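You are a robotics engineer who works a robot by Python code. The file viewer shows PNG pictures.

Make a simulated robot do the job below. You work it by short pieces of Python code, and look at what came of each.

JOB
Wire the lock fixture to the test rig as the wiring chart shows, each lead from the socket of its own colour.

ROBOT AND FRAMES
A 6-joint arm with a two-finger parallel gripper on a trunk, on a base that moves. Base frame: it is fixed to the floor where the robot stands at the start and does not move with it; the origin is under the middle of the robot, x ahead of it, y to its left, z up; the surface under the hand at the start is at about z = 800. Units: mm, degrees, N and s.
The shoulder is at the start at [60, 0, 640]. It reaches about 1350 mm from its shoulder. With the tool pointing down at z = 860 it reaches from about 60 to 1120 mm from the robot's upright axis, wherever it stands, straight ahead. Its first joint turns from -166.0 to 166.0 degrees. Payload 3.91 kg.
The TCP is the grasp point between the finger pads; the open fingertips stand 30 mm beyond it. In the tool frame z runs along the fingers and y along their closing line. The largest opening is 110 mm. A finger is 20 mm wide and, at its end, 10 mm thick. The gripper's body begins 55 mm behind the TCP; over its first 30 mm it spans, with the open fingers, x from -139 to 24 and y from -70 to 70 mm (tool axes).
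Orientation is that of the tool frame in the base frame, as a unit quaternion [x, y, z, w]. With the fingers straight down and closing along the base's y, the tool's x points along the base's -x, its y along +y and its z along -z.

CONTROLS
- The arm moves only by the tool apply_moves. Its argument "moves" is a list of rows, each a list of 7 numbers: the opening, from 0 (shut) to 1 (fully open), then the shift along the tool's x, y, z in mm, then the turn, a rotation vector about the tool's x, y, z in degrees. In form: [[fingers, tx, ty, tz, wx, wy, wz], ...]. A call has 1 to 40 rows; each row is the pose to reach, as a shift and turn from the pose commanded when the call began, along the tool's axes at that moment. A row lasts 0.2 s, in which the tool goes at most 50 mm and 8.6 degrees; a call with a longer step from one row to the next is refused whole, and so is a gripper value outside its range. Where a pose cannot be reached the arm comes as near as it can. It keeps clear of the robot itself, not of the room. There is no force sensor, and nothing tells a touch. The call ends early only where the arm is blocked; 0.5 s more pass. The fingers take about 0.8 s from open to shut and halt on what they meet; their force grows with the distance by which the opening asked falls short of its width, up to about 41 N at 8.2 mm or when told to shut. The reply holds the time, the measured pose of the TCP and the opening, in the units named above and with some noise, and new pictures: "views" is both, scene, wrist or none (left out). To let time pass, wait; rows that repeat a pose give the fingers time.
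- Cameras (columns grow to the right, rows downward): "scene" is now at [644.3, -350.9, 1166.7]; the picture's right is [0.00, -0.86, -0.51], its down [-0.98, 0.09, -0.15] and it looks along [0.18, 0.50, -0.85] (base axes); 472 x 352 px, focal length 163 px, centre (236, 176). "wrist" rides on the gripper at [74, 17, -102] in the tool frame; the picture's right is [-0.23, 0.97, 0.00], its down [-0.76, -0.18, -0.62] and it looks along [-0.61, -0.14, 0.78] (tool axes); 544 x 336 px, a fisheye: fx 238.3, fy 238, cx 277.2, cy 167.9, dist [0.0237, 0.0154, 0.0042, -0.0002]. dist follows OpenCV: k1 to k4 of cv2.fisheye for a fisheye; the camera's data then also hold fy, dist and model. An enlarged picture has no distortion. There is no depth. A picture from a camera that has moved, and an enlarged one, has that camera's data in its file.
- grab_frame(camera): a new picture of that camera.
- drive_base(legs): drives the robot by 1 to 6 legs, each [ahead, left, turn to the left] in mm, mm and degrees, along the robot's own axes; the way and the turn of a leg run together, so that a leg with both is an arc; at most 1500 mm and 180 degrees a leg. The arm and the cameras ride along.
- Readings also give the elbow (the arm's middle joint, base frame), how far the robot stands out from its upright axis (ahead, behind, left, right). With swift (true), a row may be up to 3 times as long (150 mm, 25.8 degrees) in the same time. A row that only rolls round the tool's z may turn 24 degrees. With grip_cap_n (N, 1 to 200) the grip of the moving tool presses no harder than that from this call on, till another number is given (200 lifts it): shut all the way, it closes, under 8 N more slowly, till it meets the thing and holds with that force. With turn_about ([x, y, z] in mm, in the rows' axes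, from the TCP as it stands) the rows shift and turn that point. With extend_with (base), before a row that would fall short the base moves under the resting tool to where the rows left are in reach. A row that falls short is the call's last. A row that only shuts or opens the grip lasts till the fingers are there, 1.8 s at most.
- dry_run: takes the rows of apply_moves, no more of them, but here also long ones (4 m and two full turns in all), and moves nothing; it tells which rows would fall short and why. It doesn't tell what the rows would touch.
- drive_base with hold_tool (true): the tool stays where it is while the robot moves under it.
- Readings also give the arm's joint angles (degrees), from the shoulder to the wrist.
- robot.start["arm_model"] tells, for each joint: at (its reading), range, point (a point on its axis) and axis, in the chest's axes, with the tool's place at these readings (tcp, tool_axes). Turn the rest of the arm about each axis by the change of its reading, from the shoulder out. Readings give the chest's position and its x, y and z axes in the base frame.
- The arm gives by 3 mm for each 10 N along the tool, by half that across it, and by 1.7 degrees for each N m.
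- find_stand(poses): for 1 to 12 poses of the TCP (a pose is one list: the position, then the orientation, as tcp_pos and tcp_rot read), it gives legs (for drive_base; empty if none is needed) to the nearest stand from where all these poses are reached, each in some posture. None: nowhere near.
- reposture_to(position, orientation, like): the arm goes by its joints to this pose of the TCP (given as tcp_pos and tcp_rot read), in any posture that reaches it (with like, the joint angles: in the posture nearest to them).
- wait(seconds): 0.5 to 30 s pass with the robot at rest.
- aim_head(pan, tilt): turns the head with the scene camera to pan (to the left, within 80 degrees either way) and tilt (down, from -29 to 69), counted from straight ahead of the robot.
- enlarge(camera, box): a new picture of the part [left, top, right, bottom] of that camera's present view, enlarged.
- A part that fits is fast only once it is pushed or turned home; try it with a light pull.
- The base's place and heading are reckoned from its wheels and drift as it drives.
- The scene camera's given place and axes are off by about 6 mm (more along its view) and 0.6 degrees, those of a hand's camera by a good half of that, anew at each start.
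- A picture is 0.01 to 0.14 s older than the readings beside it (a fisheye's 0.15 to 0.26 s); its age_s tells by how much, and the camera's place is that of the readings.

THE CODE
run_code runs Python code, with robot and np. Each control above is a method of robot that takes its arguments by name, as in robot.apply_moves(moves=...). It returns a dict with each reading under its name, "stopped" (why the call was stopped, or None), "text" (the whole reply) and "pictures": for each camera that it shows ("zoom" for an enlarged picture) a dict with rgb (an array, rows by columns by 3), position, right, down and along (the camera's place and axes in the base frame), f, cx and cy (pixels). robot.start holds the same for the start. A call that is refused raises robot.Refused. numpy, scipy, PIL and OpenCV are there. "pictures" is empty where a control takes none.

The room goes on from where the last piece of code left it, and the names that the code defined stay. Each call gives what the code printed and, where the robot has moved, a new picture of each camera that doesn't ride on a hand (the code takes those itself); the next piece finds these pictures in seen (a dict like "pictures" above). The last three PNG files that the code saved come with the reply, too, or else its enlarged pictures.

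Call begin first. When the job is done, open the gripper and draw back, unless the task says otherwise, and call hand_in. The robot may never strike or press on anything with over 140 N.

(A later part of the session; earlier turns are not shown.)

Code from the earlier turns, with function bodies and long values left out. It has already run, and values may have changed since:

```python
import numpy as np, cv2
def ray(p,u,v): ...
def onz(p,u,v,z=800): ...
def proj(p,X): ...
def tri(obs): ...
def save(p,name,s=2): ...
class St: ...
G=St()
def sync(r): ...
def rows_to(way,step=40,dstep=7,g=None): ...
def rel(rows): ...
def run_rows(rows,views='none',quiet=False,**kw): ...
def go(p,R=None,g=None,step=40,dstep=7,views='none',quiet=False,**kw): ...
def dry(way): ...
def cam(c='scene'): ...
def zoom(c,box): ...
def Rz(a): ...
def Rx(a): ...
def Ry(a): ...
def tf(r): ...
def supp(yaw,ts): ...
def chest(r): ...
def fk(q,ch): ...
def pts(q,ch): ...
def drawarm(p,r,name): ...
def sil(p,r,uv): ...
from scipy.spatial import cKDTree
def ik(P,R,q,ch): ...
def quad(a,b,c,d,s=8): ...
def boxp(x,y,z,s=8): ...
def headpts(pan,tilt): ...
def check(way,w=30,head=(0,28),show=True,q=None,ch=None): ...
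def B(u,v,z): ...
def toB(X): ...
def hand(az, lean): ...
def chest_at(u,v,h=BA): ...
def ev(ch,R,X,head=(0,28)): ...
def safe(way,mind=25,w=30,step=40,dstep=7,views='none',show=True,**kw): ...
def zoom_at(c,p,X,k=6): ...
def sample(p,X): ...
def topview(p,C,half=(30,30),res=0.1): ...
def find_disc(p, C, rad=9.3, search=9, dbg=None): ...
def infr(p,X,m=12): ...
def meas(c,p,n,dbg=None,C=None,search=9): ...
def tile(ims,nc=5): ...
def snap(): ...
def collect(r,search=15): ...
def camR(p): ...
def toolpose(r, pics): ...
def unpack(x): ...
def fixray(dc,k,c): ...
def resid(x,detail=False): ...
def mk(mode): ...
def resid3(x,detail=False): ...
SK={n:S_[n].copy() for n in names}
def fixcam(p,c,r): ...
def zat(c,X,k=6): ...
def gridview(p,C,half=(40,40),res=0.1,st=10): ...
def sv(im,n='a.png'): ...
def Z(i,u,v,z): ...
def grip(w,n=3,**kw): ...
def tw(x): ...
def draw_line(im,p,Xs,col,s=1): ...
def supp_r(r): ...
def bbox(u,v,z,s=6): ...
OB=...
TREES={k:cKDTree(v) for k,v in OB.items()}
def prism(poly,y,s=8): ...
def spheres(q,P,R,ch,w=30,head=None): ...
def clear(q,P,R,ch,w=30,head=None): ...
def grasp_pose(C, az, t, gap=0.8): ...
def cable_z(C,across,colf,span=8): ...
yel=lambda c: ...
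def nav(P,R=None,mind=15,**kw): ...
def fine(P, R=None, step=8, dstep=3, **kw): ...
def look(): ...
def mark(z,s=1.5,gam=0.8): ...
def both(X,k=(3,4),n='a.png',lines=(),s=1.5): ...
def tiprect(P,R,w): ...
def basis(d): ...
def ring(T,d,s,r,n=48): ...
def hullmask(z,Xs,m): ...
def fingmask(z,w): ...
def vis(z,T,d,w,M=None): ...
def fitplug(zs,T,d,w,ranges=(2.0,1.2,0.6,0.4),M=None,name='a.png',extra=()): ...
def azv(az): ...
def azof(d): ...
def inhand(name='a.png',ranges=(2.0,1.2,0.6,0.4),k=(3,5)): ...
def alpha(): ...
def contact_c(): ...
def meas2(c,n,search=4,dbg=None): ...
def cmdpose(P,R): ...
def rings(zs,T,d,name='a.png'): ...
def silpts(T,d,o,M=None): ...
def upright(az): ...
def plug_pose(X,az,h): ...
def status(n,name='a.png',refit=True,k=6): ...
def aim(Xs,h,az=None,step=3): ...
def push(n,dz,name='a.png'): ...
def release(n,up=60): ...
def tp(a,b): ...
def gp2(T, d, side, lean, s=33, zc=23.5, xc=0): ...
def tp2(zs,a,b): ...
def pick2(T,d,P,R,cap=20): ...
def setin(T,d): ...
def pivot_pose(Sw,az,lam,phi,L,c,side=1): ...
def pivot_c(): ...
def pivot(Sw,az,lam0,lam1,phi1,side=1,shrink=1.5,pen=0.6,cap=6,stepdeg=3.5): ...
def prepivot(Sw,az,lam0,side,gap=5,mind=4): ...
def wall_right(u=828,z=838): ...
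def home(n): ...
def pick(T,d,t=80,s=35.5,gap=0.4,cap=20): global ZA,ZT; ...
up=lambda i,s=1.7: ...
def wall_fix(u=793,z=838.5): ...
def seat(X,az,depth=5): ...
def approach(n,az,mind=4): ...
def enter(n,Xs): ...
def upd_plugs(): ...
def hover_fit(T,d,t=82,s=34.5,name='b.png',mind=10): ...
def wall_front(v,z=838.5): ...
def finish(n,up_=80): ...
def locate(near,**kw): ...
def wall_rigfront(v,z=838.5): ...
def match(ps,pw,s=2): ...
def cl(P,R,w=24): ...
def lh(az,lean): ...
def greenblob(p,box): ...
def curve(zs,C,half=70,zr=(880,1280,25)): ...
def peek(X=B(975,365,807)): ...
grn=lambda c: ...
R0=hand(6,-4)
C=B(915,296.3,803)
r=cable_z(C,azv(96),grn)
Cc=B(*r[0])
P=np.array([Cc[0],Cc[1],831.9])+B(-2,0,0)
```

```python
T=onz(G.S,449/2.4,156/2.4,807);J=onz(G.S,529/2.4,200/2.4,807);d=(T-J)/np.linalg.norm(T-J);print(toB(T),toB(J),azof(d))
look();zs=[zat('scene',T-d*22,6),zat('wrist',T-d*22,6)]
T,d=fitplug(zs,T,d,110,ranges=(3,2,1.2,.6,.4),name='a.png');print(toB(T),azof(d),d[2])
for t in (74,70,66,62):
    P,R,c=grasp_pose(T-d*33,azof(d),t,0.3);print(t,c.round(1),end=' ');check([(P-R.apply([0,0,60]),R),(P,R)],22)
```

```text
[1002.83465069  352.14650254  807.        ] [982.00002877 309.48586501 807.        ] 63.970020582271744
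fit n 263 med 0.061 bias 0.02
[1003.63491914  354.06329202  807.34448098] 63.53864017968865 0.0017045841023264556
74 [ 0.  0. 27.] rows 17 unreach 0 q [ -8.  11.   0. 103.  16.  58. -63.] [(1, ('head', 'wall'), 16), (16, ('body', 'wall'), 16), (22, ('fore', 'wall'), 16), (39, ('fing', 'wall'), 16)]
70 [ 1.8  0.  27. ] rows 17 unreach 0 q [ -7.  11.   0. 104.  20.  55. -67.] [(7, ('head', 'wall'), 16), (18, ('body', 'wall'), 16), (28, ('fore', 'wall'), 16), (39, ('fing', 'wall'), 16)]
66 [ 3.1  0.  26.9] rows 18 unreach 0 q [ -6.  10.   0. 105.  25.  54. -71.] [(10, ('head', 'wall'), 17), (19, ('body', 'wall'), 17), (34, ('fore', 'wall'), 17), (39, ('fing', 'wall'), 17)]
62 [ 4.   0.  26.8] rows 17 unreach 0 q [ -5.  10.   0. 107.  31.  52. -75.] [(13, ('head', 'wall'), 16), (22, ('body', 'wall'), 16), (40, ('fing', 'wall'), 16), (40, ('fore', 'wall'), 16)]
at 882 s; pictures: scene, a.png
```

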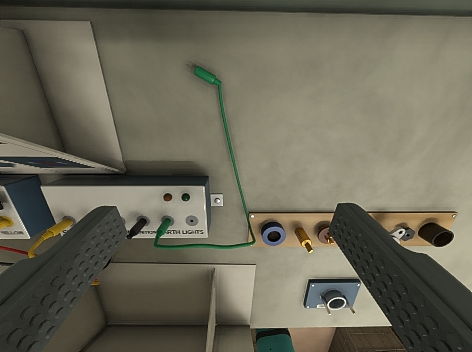

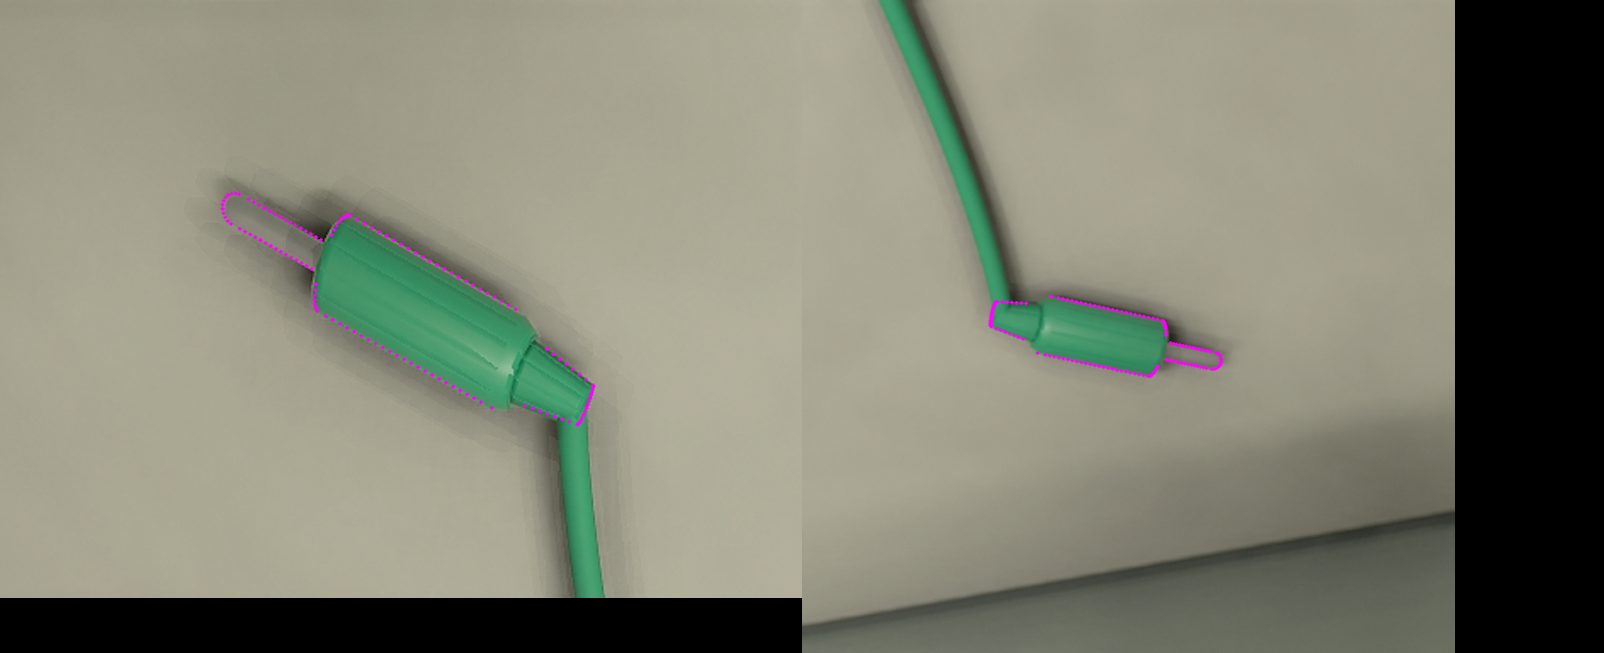

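```python
grip(22)
P,R,c=grasp_pose(T-d*33,azof(d),62,0.3)
nav(P-R.apply([0,0,90]),R,step=12,mind=10)
T,d=hover_fit(T,d,t=62,s=33,mind=10)
P,R,c=grasp_pose(T-d*33,azof(d),62,0.3);check([(P,R)],22)
Tt0,dt0=G.Tt.copy(),G.dt.copy()
G.Tt=R.inv().apply(T-P);G.dt=R.inv().apply(d);G.off=np.zeros(3);print(contact_c())
for v in (738,748):
  for lam in (6,9,12):
    Sw=wall_front(v,840);P,R=prepivot(Sw,0,lam,1,gap=5);print(v,lam,end=' ');check([(B(800,400,1150),R),(P+[0,0,220],R),(P,R)],12)
```

```text
grip 21.9 None
rows 14 unreach 0 q [ -1.   5.   0. 103.  29.  60. -74.] [(31, ('head', 'wall'), 13), (41, ('body', 'wall'), 13), (58, ('fing', 'wall'), 13), (59, ('fore', 'wall'), 13)]
tcp [989.3, 172.4, 911.1] err [-1.2 -0.2 -0.9] 0.45 w 21.9 j [-1.6, 5.0, 0.0, 103.7, 28.6, 60.1, -74.0]
rows 4 unreach 0 q [ -4.   8.   0. 106.  30.  55. -75.] [(18, ('head', 'wall'), 3), (28, ('body', 'wall'), 3), (45, ('fing', 'wall'), 3), (46, ('fore', 'wall'), 3)]
tcp [1006.0, 196.6, 856.8] err [-0.3 -0.6 -0.6] 0.41 w 21.9 j [-3.9, 7.8, 0.0, 106.3, 29.9, 54.4, -74.8]
fit n 252 med 0.078 bias 0.02
[1003.79  353.31  806.67] 63.5 -0.011
rows 2 unreach 0 q [ -5.  10.   0. 107.  31.  52. -75.] [(12, ('head', 'wall'), 1), (22, ('body', 'wall'), 1), (40, ('fing', 'wall'), 1), (40, ('fore', 'wall'), 1)]
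(array([ 4.19857634e+00, -3.38482604e-14,  2.67088657e+01]), np.float64(33.19999999999993), np.float64(12.399999999999956))
738 6 rows 47 unreach 0 q [-50.  15.   0.  92.   5.  77.  49.] [(18, ('fing', 'fix'), 46), (24, ('fore', 'wchart'), 46), (24, ('head', 'wall'), 0), (29, ('head', 'plugs'), 46)]
738 9 rows 48 unreach 0 q [-49.  16.   0.  91.   7.  80.  48.] [(18, ('fing', 'fix'), 47), (23, ('head', 'wall'), 0), (27, ('head', 'plugs'), 47), (29, ('fore', 'wchart'), 47)]
738 12 rows 47 unreach 0 q [-48.  17.   0.  90.   9.  82.  47.] [(18, ('fing', 'fix'), 46), (23, ('head', 'wall'), 0), (26, ('head', 'plugs'), 46), (32, ('fore', 'wchart'), 46)]
748 6 rows 47 unreach 0 q [-50.  16.   0.  91.   5.  77.  50.] [(18, ('fing', 'fix'), 46), (24, ('fore', 'wchart'), 46), (24, ('head', 'wall'), 0), (29, ('head', 'plugs'), 46)]
748 9 rows 48 unreach 0 q [-50.  16.   0.  90.   7.  80.  48.] [(18, ('fing', 'fix'), 47), (23, ('head', 'wall'), 0), (27, ('head', 'plugs'), 47), (29, ('fore', 'wchart'), 47)]
748 12 rows 47 unreach 0 q [-49.  17.   0.  89.   9.  82.  47.] [(18, ('fing', 'fix'), 46), (23, ('head', 'wall'), 0), (26, ('head', 'plugs'), 46), (32, ('fore', 'wchart'), 46)]
at 892 s; pictures: scene, b.png
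```

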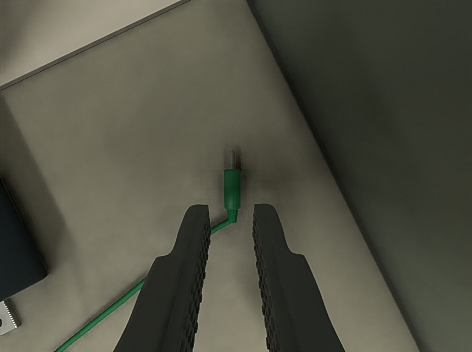

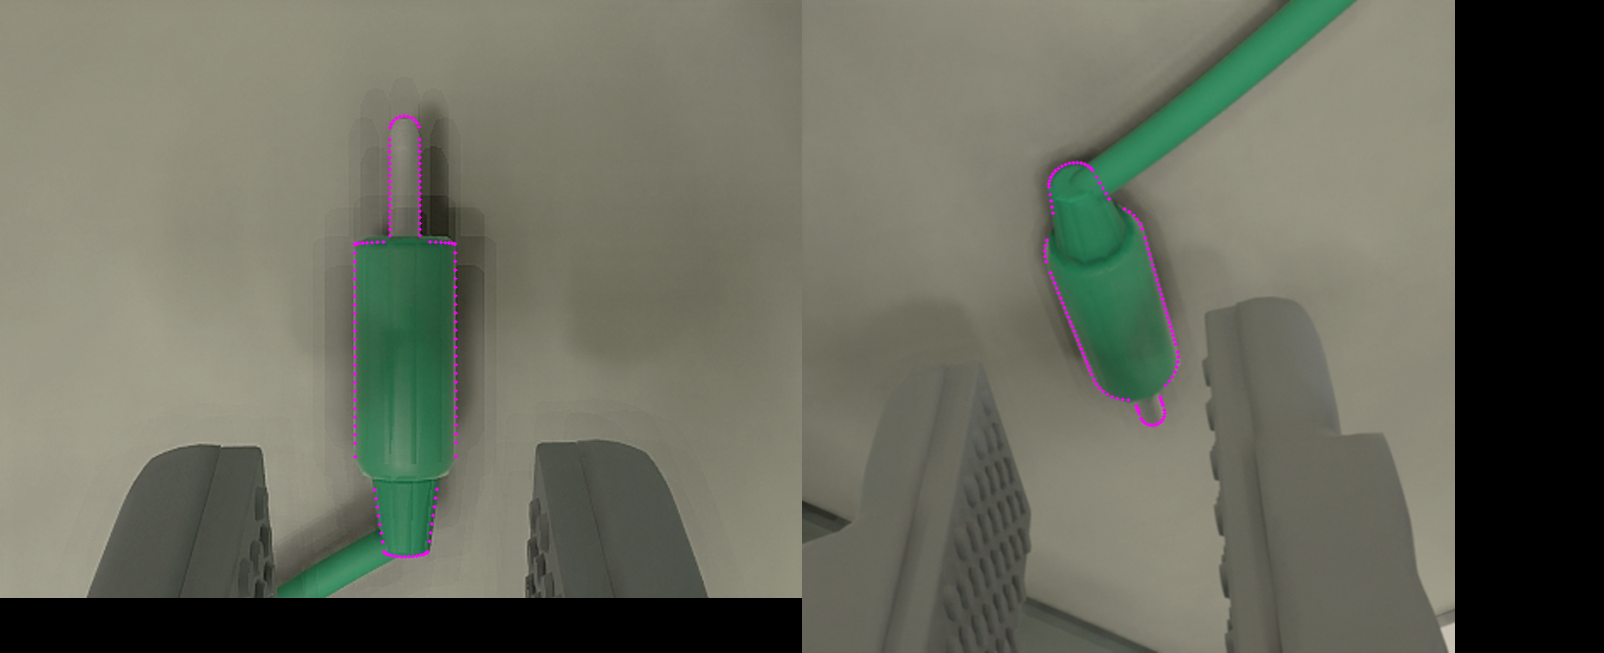

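```python
pick(T,d,62,31.5,0.3)
nav(G.pos+B(-8,-8,40),step=8,mind=10)
inhand(ranges=(1.5,.8,.4));print(contact_c())
safe([(B(965,315,960),hand(60,-24)),(B(940,340,1060),hand(45,-15)),(B(890,385,1150),hand(20,-5))],mind=15,w=12,step=8,dstep=3)
look();save(G.S,'b.png',2);save(G.W,'c.png',2)
```

```text
tcp [1014.0, 209.1, 833.5] err [-0.5 -0.3  0.1] 0.38 w 21.9 j [-4.9, 9.4, 0.0, 106.8, 30.6, 52.4, -75.0]
grip 10.9 None
rows 3 unreach 0 q [ -4.   8.   0. 105.  29.  56. -73.] [(14, ('head', 'wall'), 0), (24, ('body', 'wall'), 0), (41, ('fore', 'wall'), 0), (51, ('fing', 'wall'), 0)]
tcp [1005.1, 202.4, 873.0] err [-0.5  0.1 -0.4] 0.39 w 10.9 j [-4.2, 7.4, 0.0, 104.9, 29.3, 56.3, -73.1]
fit n 98 med 0.059 bias -0.02
tip in tool [-23.76   0.3   41.42] dir [-0.878  0.005  0.479] alpha 61.4 w 10.9 tip bench [994.9 346.7 847.5]
(array([ 3.71451186,  0.12661455, 26.42065153]), np.float64(31.299999999999944), np.float64(13.599999999999955))
rows 17 unreach 0 q [-19.   4.   0.  78.   0.  93.  -1.] [(21, ('head', 'wall'), 0), (31, ('body', 'wall'), 0), (49, ('fore', 'wall'), 0), (54, ('fing', 'wall'), 0)]
tcp [924.7, 287.4, 1148.9] err [-1.7  0.8 -1.1] 0.21 w 10.9 j [-19.4, 3.3, 0.0, 78.1, 0.0, 93.2, -0.5]
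at 907 s; pictures: scene, a.png, b.png, c.png
```

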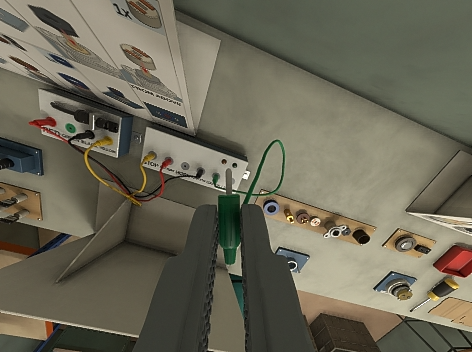

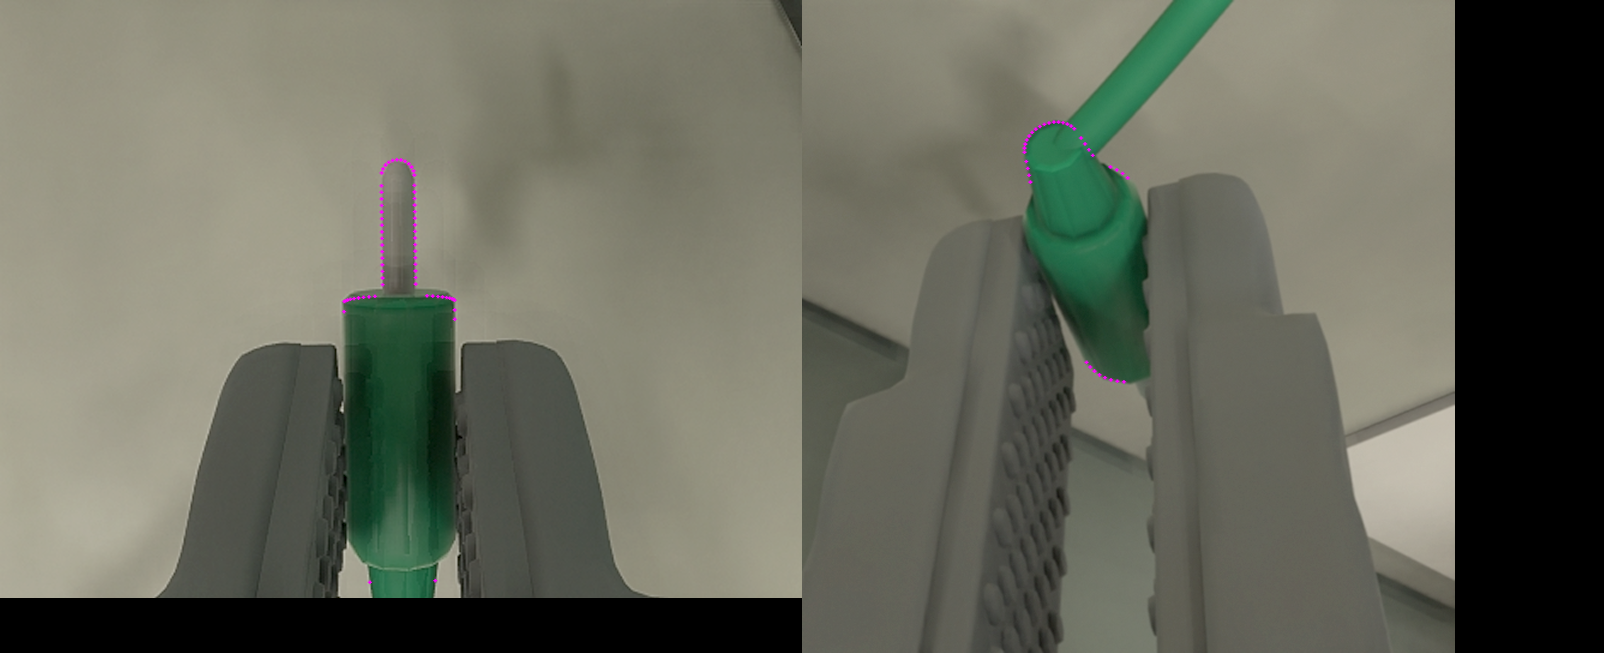

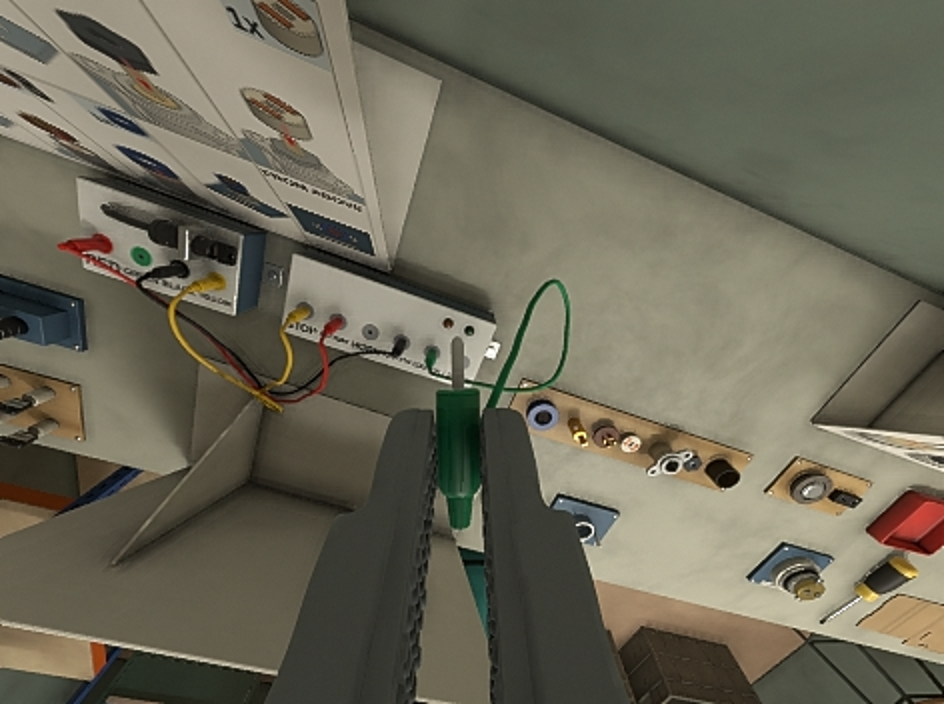

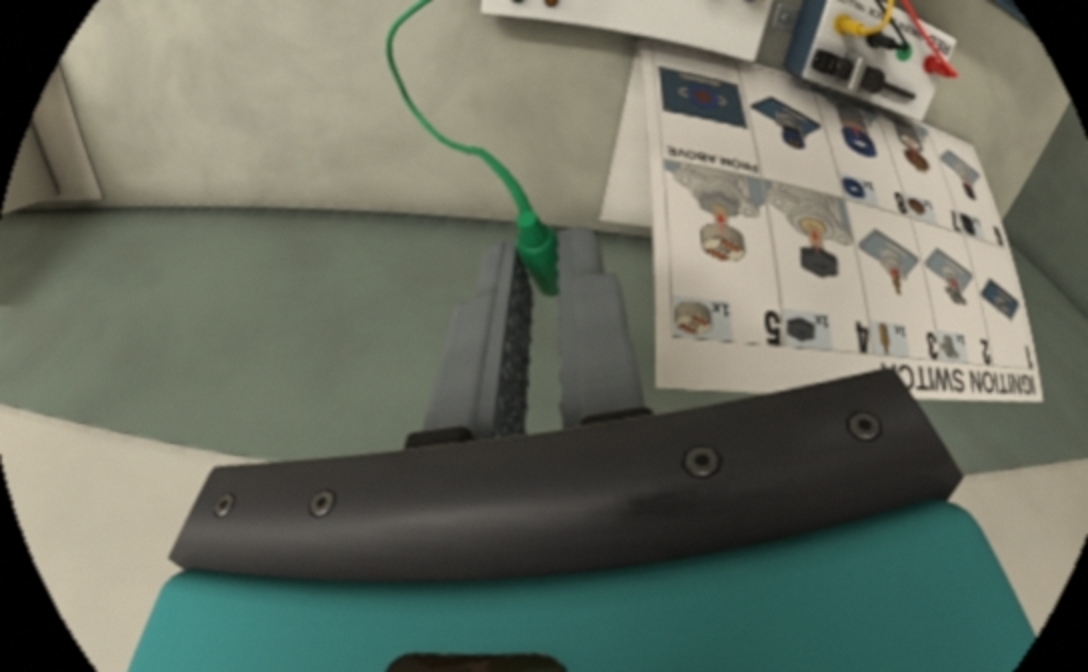

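```python
ims=[]
for P,R in ((B(800,400,1270),hand(0,-5)),(B(730,470,1265),hand(0,0)),(B(735,590,1200),hand(0,5)),(B(738,690,1100),hand(0,9))):
    safe([(P,R)],mind=20,w=12,step=8,dstep=3);look();ims.append(up(G.S['rgb'],1.6))
sv(tile(ims,2),'a.png');save(G.W,'b.png',2)
```

```text
rows 8 unreach 0 q [-24.   0.   0.  68.  -2. 107.  24.] [(67, ('head', 'wall'), 0), (92, ('upper', 'wchart'), 0), (120, ('fore', 'wall'), 0), (124, ('fore', 'cap'), 0)]
tcp [838.4, 311.5, 1269.6] err [-0.1  0.2 -0.4] 0.36 w 10.9 j [-24.7, 0.0, 0.0, 68.6, -2.1, 106.7, 23.9]
rows 5 unreach 0 q [-34.  -1.   0.  70.   0. 111.  34.] [(102, ('upper', 'wchart'), 0), (124, ('fore', 'cap'), 0), (124, ('fore', 'fchart'), 0), (124, ('fore', 'fix'), 0)]
tcp [775.6, 388.5, 1263.4] err [-0.9  0.1 -1.6] 0.12 w 10.9 j [-34.0, -1.3, 0.0, 70.6, 0.0, 110.6, 34.1]
rows 7 unreach 0 q [-42.   6.   0.  70.   4. 108.  43.] [(85, ('upper', 'wchart'), 6), (124, ('fore', 'cap'), 0), (124, ('fore', 'fchart'), 0), (124, ('fore', 'fix'), 0)]
tcp [793.1, 507.8, 1199.6] err [-1.3  0.6 -0.4] 0.29 w 10.9 j [-42.0, 5.4, 0.0, 70.3, 3.4, 107.9, 43.0]
rows 8 unreach 0 q [-47.  11.   0.  74.   7. 101.  48.] [(68, ('upper', 'wchart'), 7), (92, ('fing', 'wchart'), 7), (113, ('upper', 'gus'), 7), (124, ('fore', 'cap'), 0)]
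tcp [806.3, 606.0, 1099.2] err [-1.9 -0.3 -0.8] 0.35 w 10.9 j [-47.0, 11.1, 0.0, 74.1, 6.5, 100.5, 47.9]
at 924 s; pictures: scene, a.png, b.png
```

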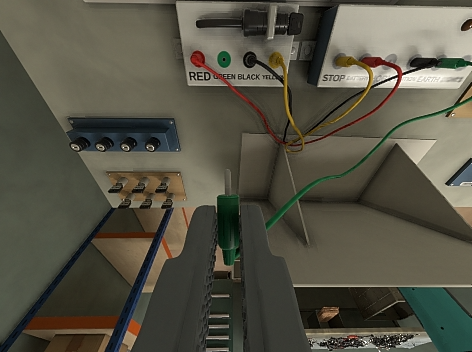

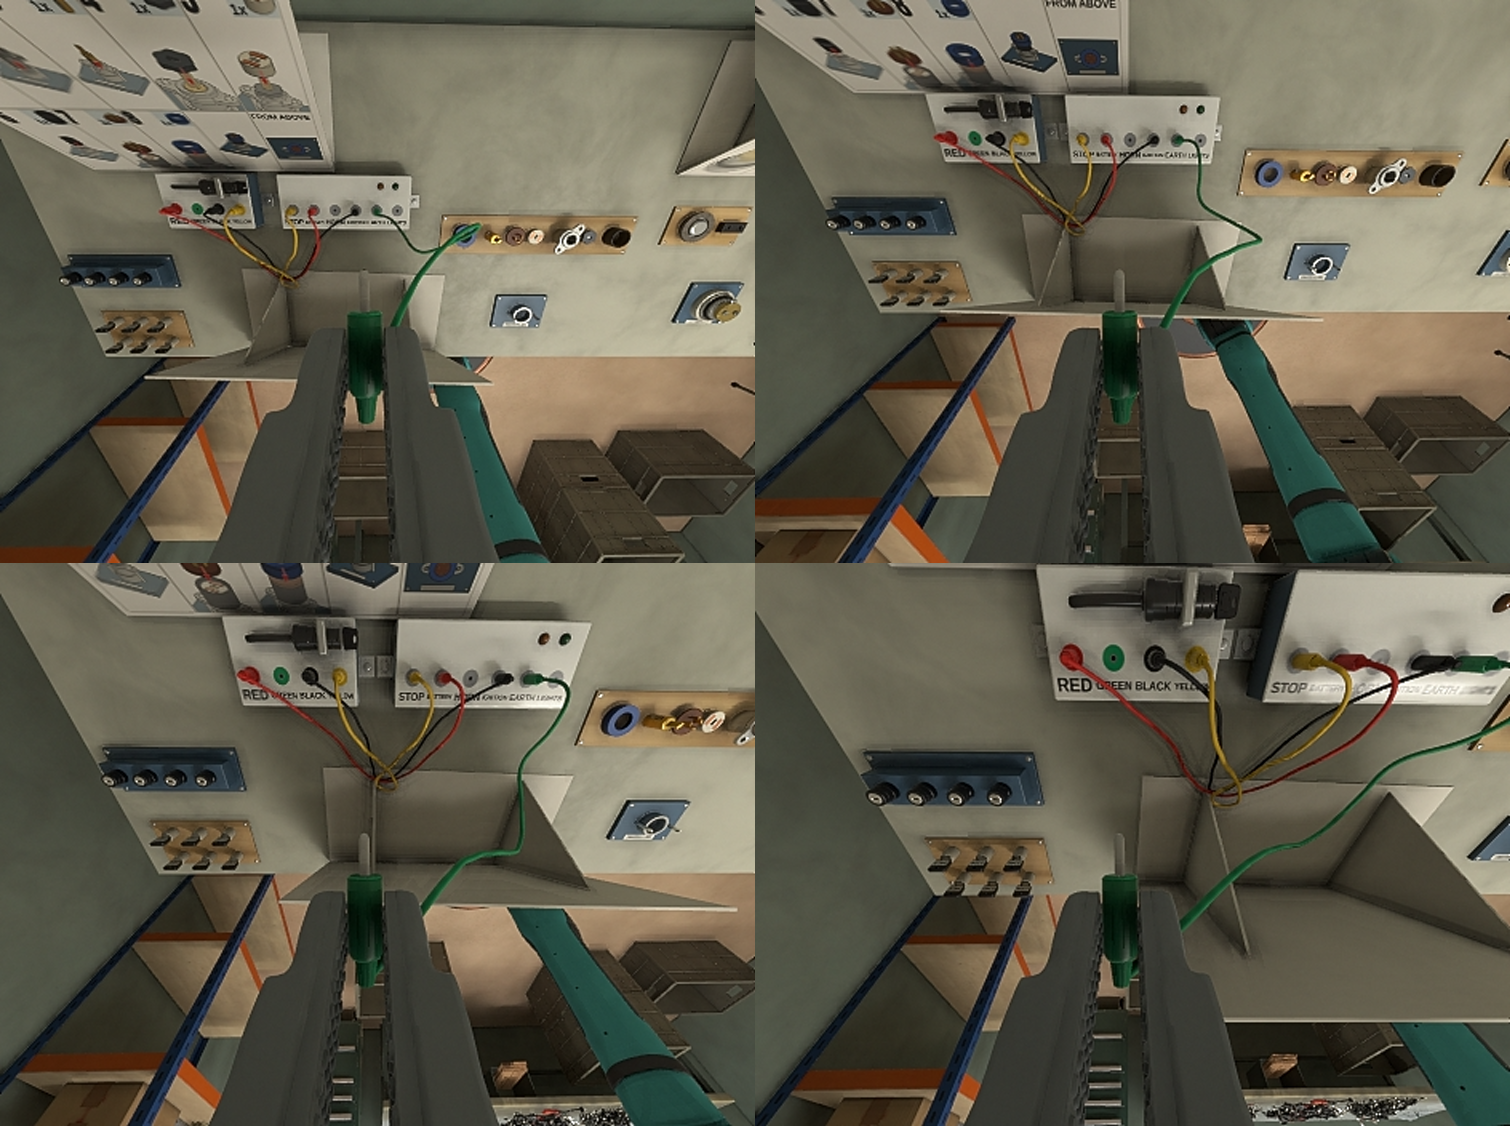

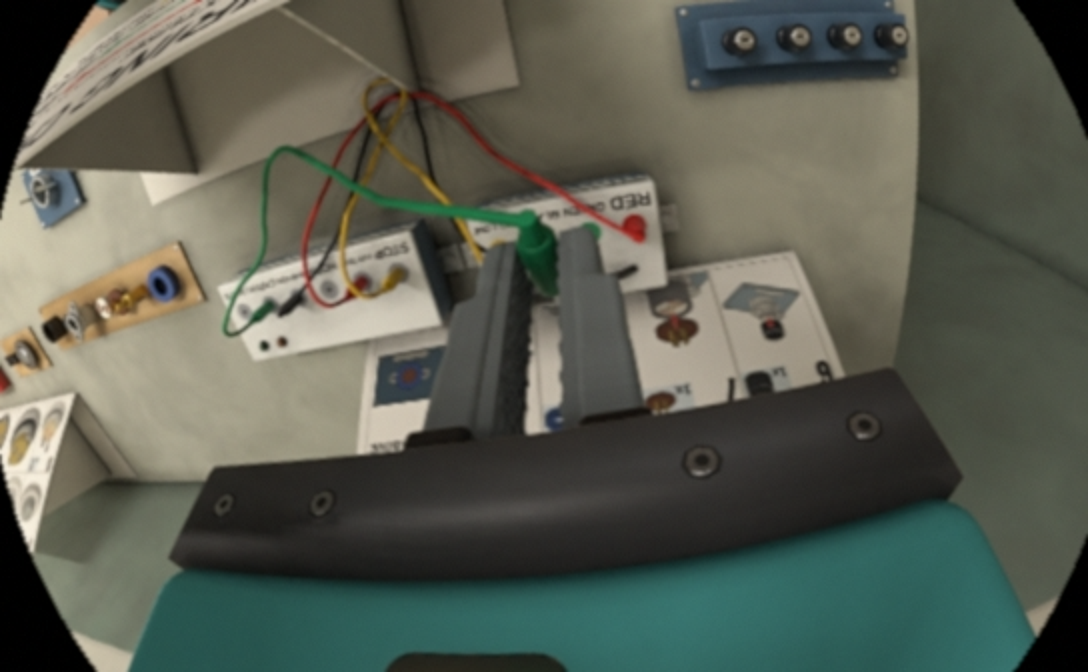

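```python
inhand(ranges=(2,1.2,.6,.4),name=None);G.off=np.zeros(3)
Sw=wall_front(740,839.5);P,R=prepivot(Sw,0,10,1,gap=8)
safe([(B(738,725,1000),R),(P+[0,0,35],R)],mind=15,w=12,step=8)
inhand(ranges=(1.2,.6,.4),name=None);locate('GREEN')
Sw=wall_front(740,839.5);P,R=prepivot(Sw,0,10,1,gap=4.5)
fine(P,R,step=5);look();locate('GREEN');Sw=wall_front(740,839.5)+B(0.5,0,0)
print(toB(Sw),toB(tw(G.Tt)),contact_c())
E=[SK['RED']+G.off+B(-33,v,0) for v in (-30,22)]
both(tw(G.Tt),(3,3),'a.png',lines=[(E,(255,0,255))]);save(G.W,'b.png',2)
```

```text
fit n 95 med 0.046 bias 0.02
tip in tool [-24.47   0.31  41.27] dir [-0.888  0.006  0.46 ] alpha 62.6 w 10.9 tip bench [ 754.2  690.  1054.2]
rows 11 unreach 0 q [-49.  15.   0.  88.   8.  83.  48.] [(45, ('fing', 'fix'), 10), (48, ('fing', 'plugs'), 10), (50, ('fore', 'wchart'), 10), (55, ('wcam', 'wchart'), 8)]
tcp [812.1, 654.5, 917.3] err [-2.1 -1.3 -1. ] 0.26 w 10.9 j [-49.4, 15.0, 0.0, 87.9, 7.5, 83.5, 48.2]
fit n 93 med 0.058 bias -0.02
tip in tool [-24.2    0.32  41.84] dir [-0.882  0.005  0.471] alpha 61.9 w 10.9 tip bench [753.3 738.8 871.6]
locate [('GREEN', 's', 120, 9.59), ('HORN', 'w', 96, 9.49)] off [ 1.41 -1.31 -0.53] [ 0.02 -0.    0.02] sd [0.11 0.34 0.89] rms 0.05
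tcp [820.6, 655.9, 884.6] err [-0.7  0.7 -0. ] 0.46 w 10.9 j [-49.0, 16.0, 0.0, 90.0, 7.5, 80.5, 47.3]
locate [('GREEN', 's', 120, 9.74), ('HORN', 'w', 90, 9.56)] off [1.67 1.13 0.06] [-0.    0.    0.02] sd [0.22 0.46 0.82] rms 0.03
[764.31006928 741.16109077 839.56716469] [761.43611019 741.01049006 838.99855376] (array([ 4.11126074,  0.1559216 , 26.70667471]), np.float64(32.099999999999945), np.float64(12.599999999999959))
at 933 s; pictures: scene, a.png, b.png
```

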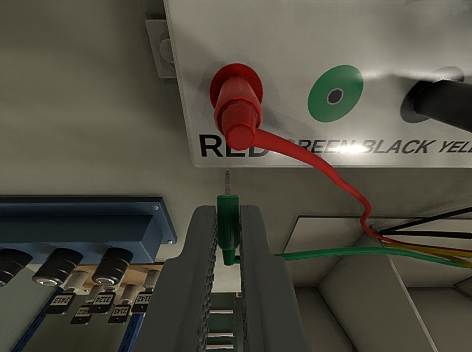

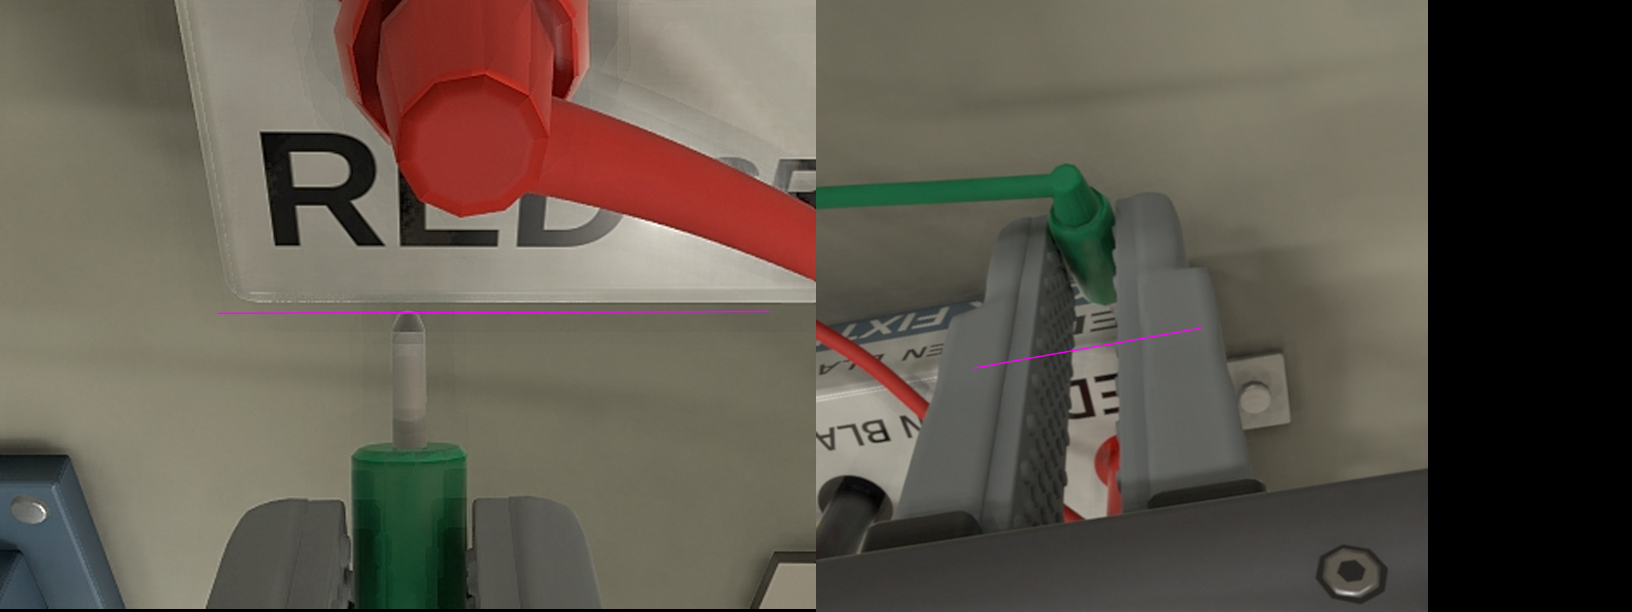

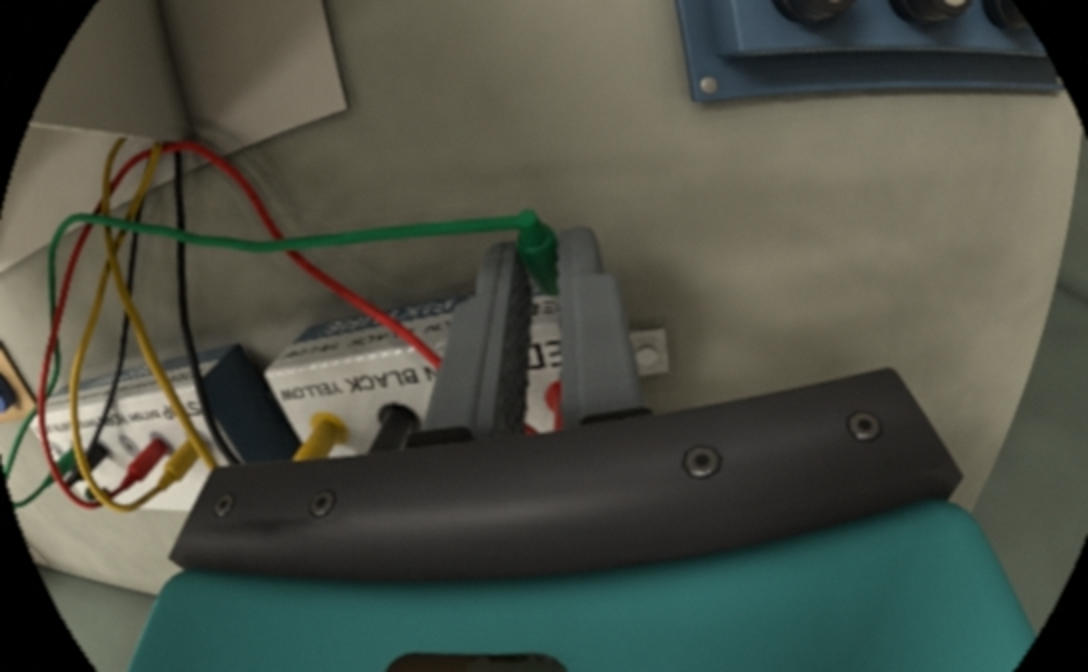

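```python
Sw=Sw+B(0.2,0,0)
pivot(Sw,0,10,10,26,1,shrink=1.8)
inhand(ranges=(3,2,1.2,.6,.4));print(contact_c())
```

```text
grip 10.9 None
tcp [836.2, 652.3, 891.3] err [-2.2 -1.3 -0.1] 0.24 w 11.0 j [-47.9, 16.8, 0.0, 88.1, 7.9, 81.5, 46.8]
fit n 95 med 0.059 bias -0.02
tip in tool [-12.74   0.36  53.43] dir [-0.568  0.008  0.823] alpha 34.6 w 10.9 tip bench [764.1 739.4 836.6]
(array([ 6.66250545,  0.07664567, 25.32385781]), np.float64(34.149999999999935), np.float64(10.499999999999961))
at 936 s; pictures: scene, a.png
```

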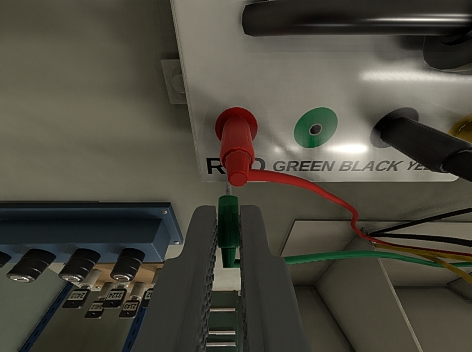

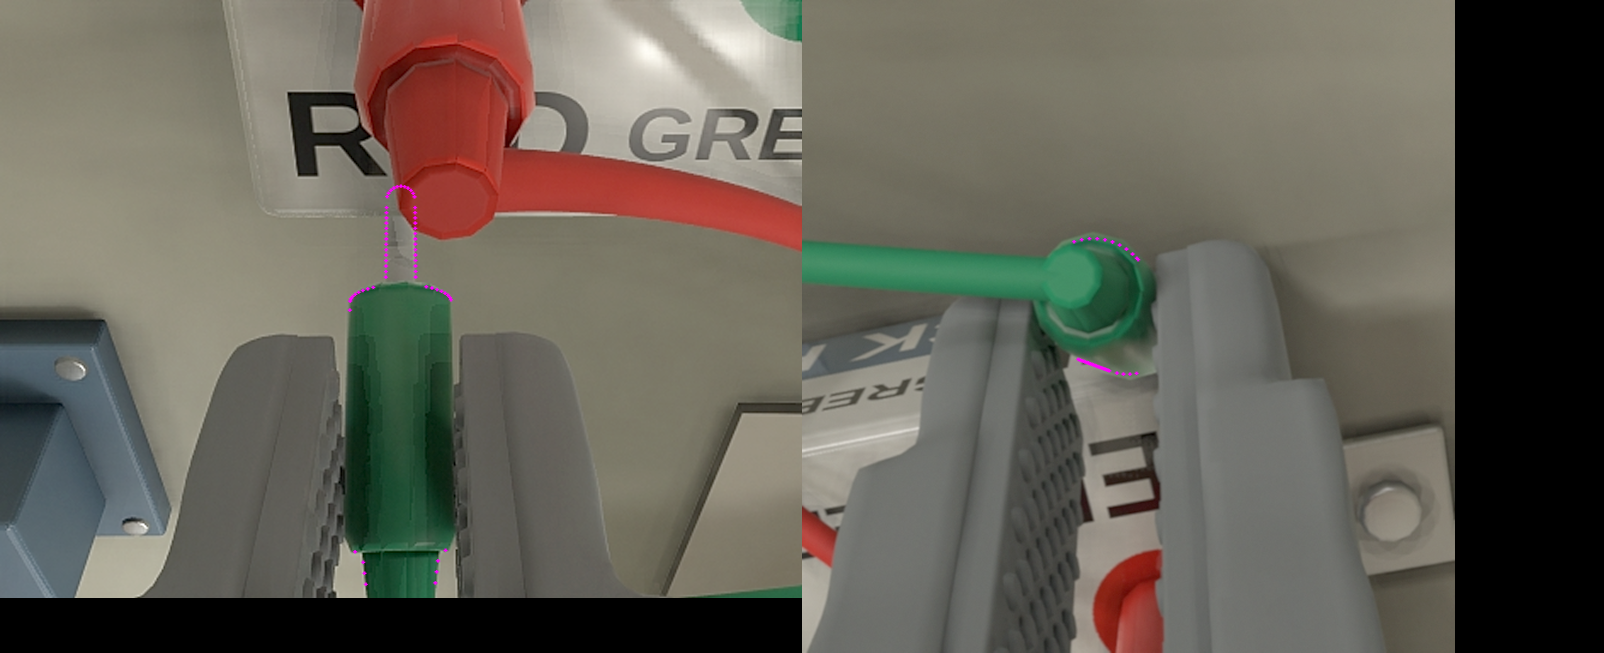

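```python
Sw=tw(G.Tt-G.dt*1.75)
pivot(Sw,0,10,6,2,1,shrink=1.2,pen=.3)
grip(0,2,grip_cap_n=12)
run_rows(rows_to([(G.pos-azv(0)*8,None),(G.pos-azv(0)*8+[0,0,22],None)],5))
inhand(ranges=(3,2,1.2,.6,.4),name=None);print(contact_c());rings(G.zs,tw(G.Tt),G.Rm.apply(G.dt),'b.png');save(G.W,'c.png',2);save(G.S,'a.png',2)
```

```text
grip 10.9 None
tcp [847.8, 652.6, 893.9] err [-2.3 -0.3  0.1] 0.37 w 10.9 j [-48.2, 16.9, 0.0, 87.7, 4.5, 79.5, 47.4]
grip 10.9 None
tcp [840.9, 652.9, 915.9] err [-1.3 -0.8  0.1] 0.39 w 10.9 j [-48.7, 16.0, 0.0, 86.5, 4.3, 81.3, 48.1]
fit n 90 med 0.038 bias -0.02
tip in tool [ 3.38  0.17 59.44] dir [-0.137  0.     0.991] alpha 7.9 w 10.9 tip bench [755.9 739.3 857.5]
(array([ 8.17739461,  0.14819968, 24.77154552]), np.float64(34.999999999999936), np.float64(9.799999999999965))
at 942 s; pictures: scene, b.png, c.png, a.png
```

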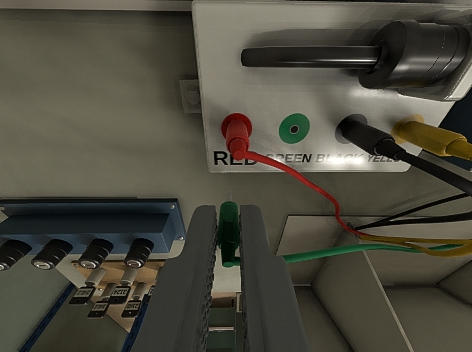

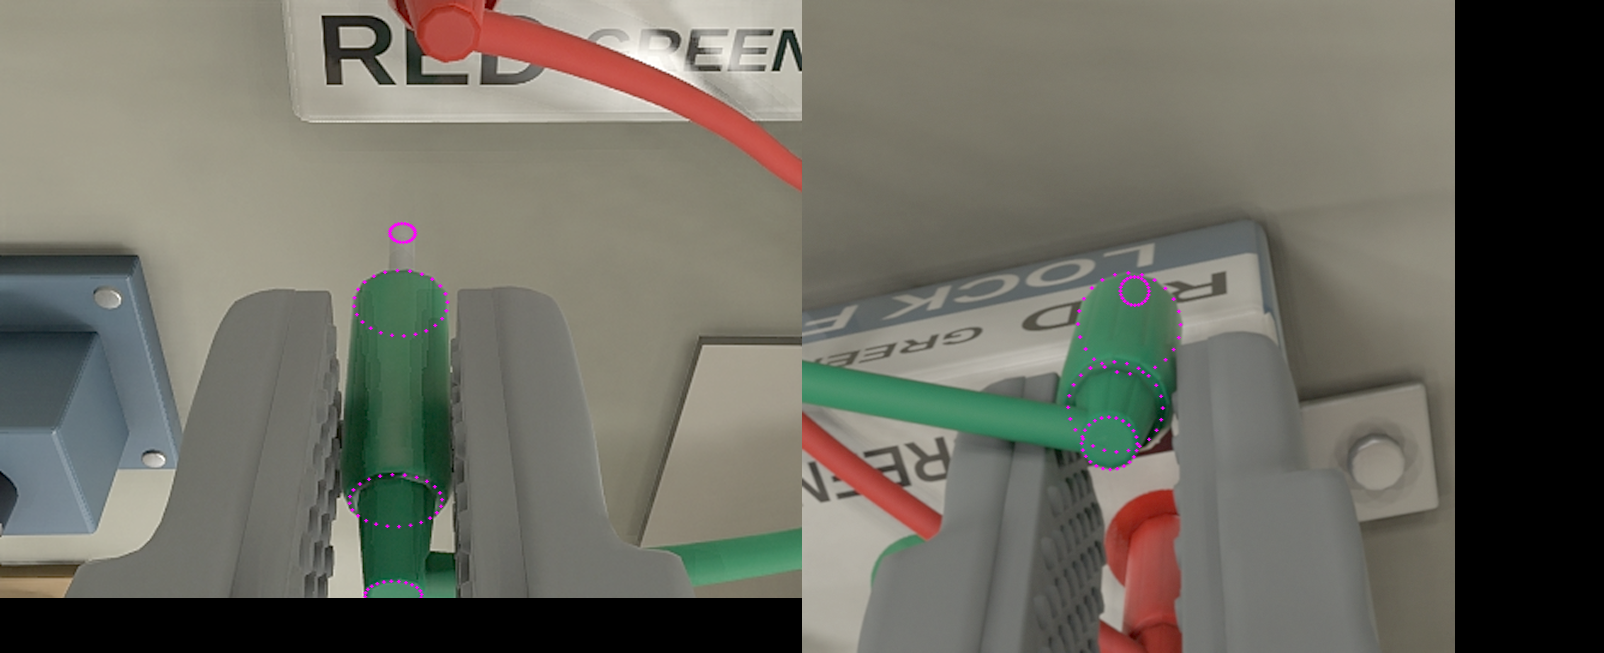

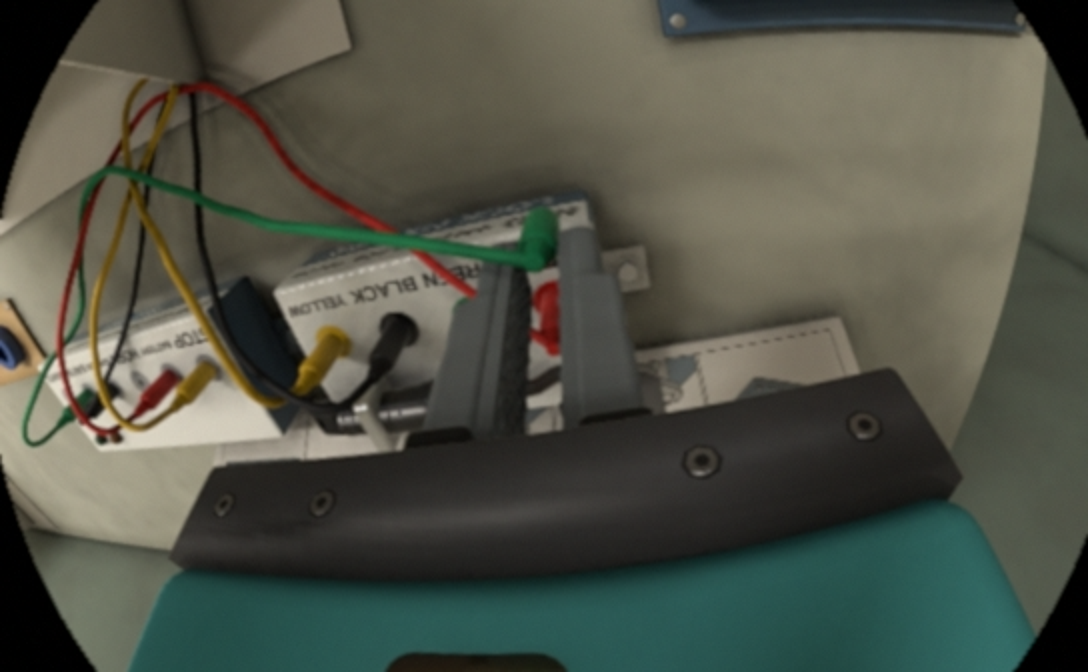

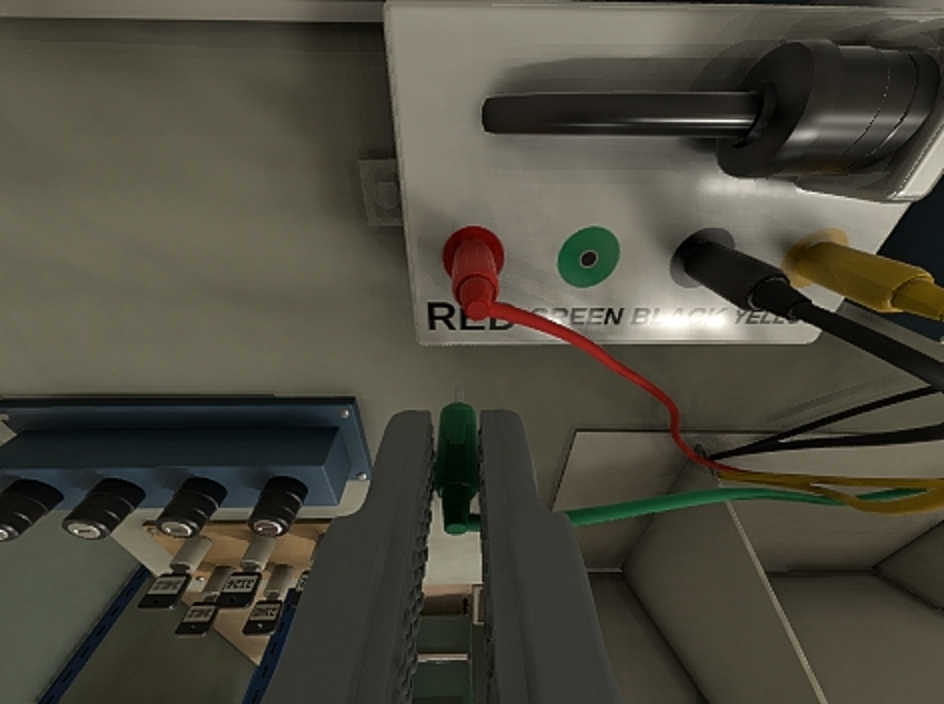

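```python
OB['rack']=np.vstack([bbox([650,730],[765,960],[801,865],8)]);TREES['rack']=cKDTree(OB['rack'])
R=hand(90,2)
def leftpose(gap,z=864.5,u=778):
    return SK['RED']+G.off+B(u-796.9,22+gap,z-846.2)-R.apply([10,0,30])*[1,1,0]
way=[(G.pos+[0,0,45],G.R),(B(765,760,965),hand(45,4)),(leftpose(12,960),R),(leftpose(12,910),R)]
safe(way,mind=8,w=12,step=8,dstep=4)
inhand(ranges=(2,1.2,.6,.4),name=None);print(contact_c());locate('GREEN')
E=[SK['RED']+G.off+B(u,22,0) for u in (-33,20)]
both(SK['RED']+B(-18,24,0),(3,3),'a.png',lines=[(E,(255,0,255))]);save(G.W,'b.png',2)
check([(leftpose(8),R),(leftpose(0),R)],12)
```

```text
rows 26 unreach 0 q [-51.  19.   0.  83.  -1.  80. -38.] [(25, ('fing', 'plugs'), 0), (37, ('fing', 'fix'), 25), (37, ('fing', 'rack'), 25), (45, ('fore', 'wchart'), 25)]
tcp [857.9, 692.5, 909.4] err [-1.6 -0.3 -0.7] 0.33 w 10.9 j [-51.4, 19.1, 0.0, 82.7, -1.5, 79.4, -38.3]
fit n 83 med 0.053 bias -0.02
tip in tool [ 3.31  0.24 59.35] dir [-0.14   0.002  0.99 ] alpha 8.0 w 10.9 tip bench [778.2 775.6 850. ]
(array([ 8.19442244,  0.16888215, 24.74527752]), np.float64(34.94999999999993), np.float64(9.899999999999963))
no disc seen; offset kept
rows 4 unreach 0 q [-51.  19.   0.  88.  -1.  75. -39.] [(2, ('fing', 'fix'), 3), (17, ('fing', 'plugs'), 3), (18, ('fore', 'wchart'), 2), (24, ('fing', 'rack'), 3)]
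at 950 s; pictures: scene, a.png, b.png
```

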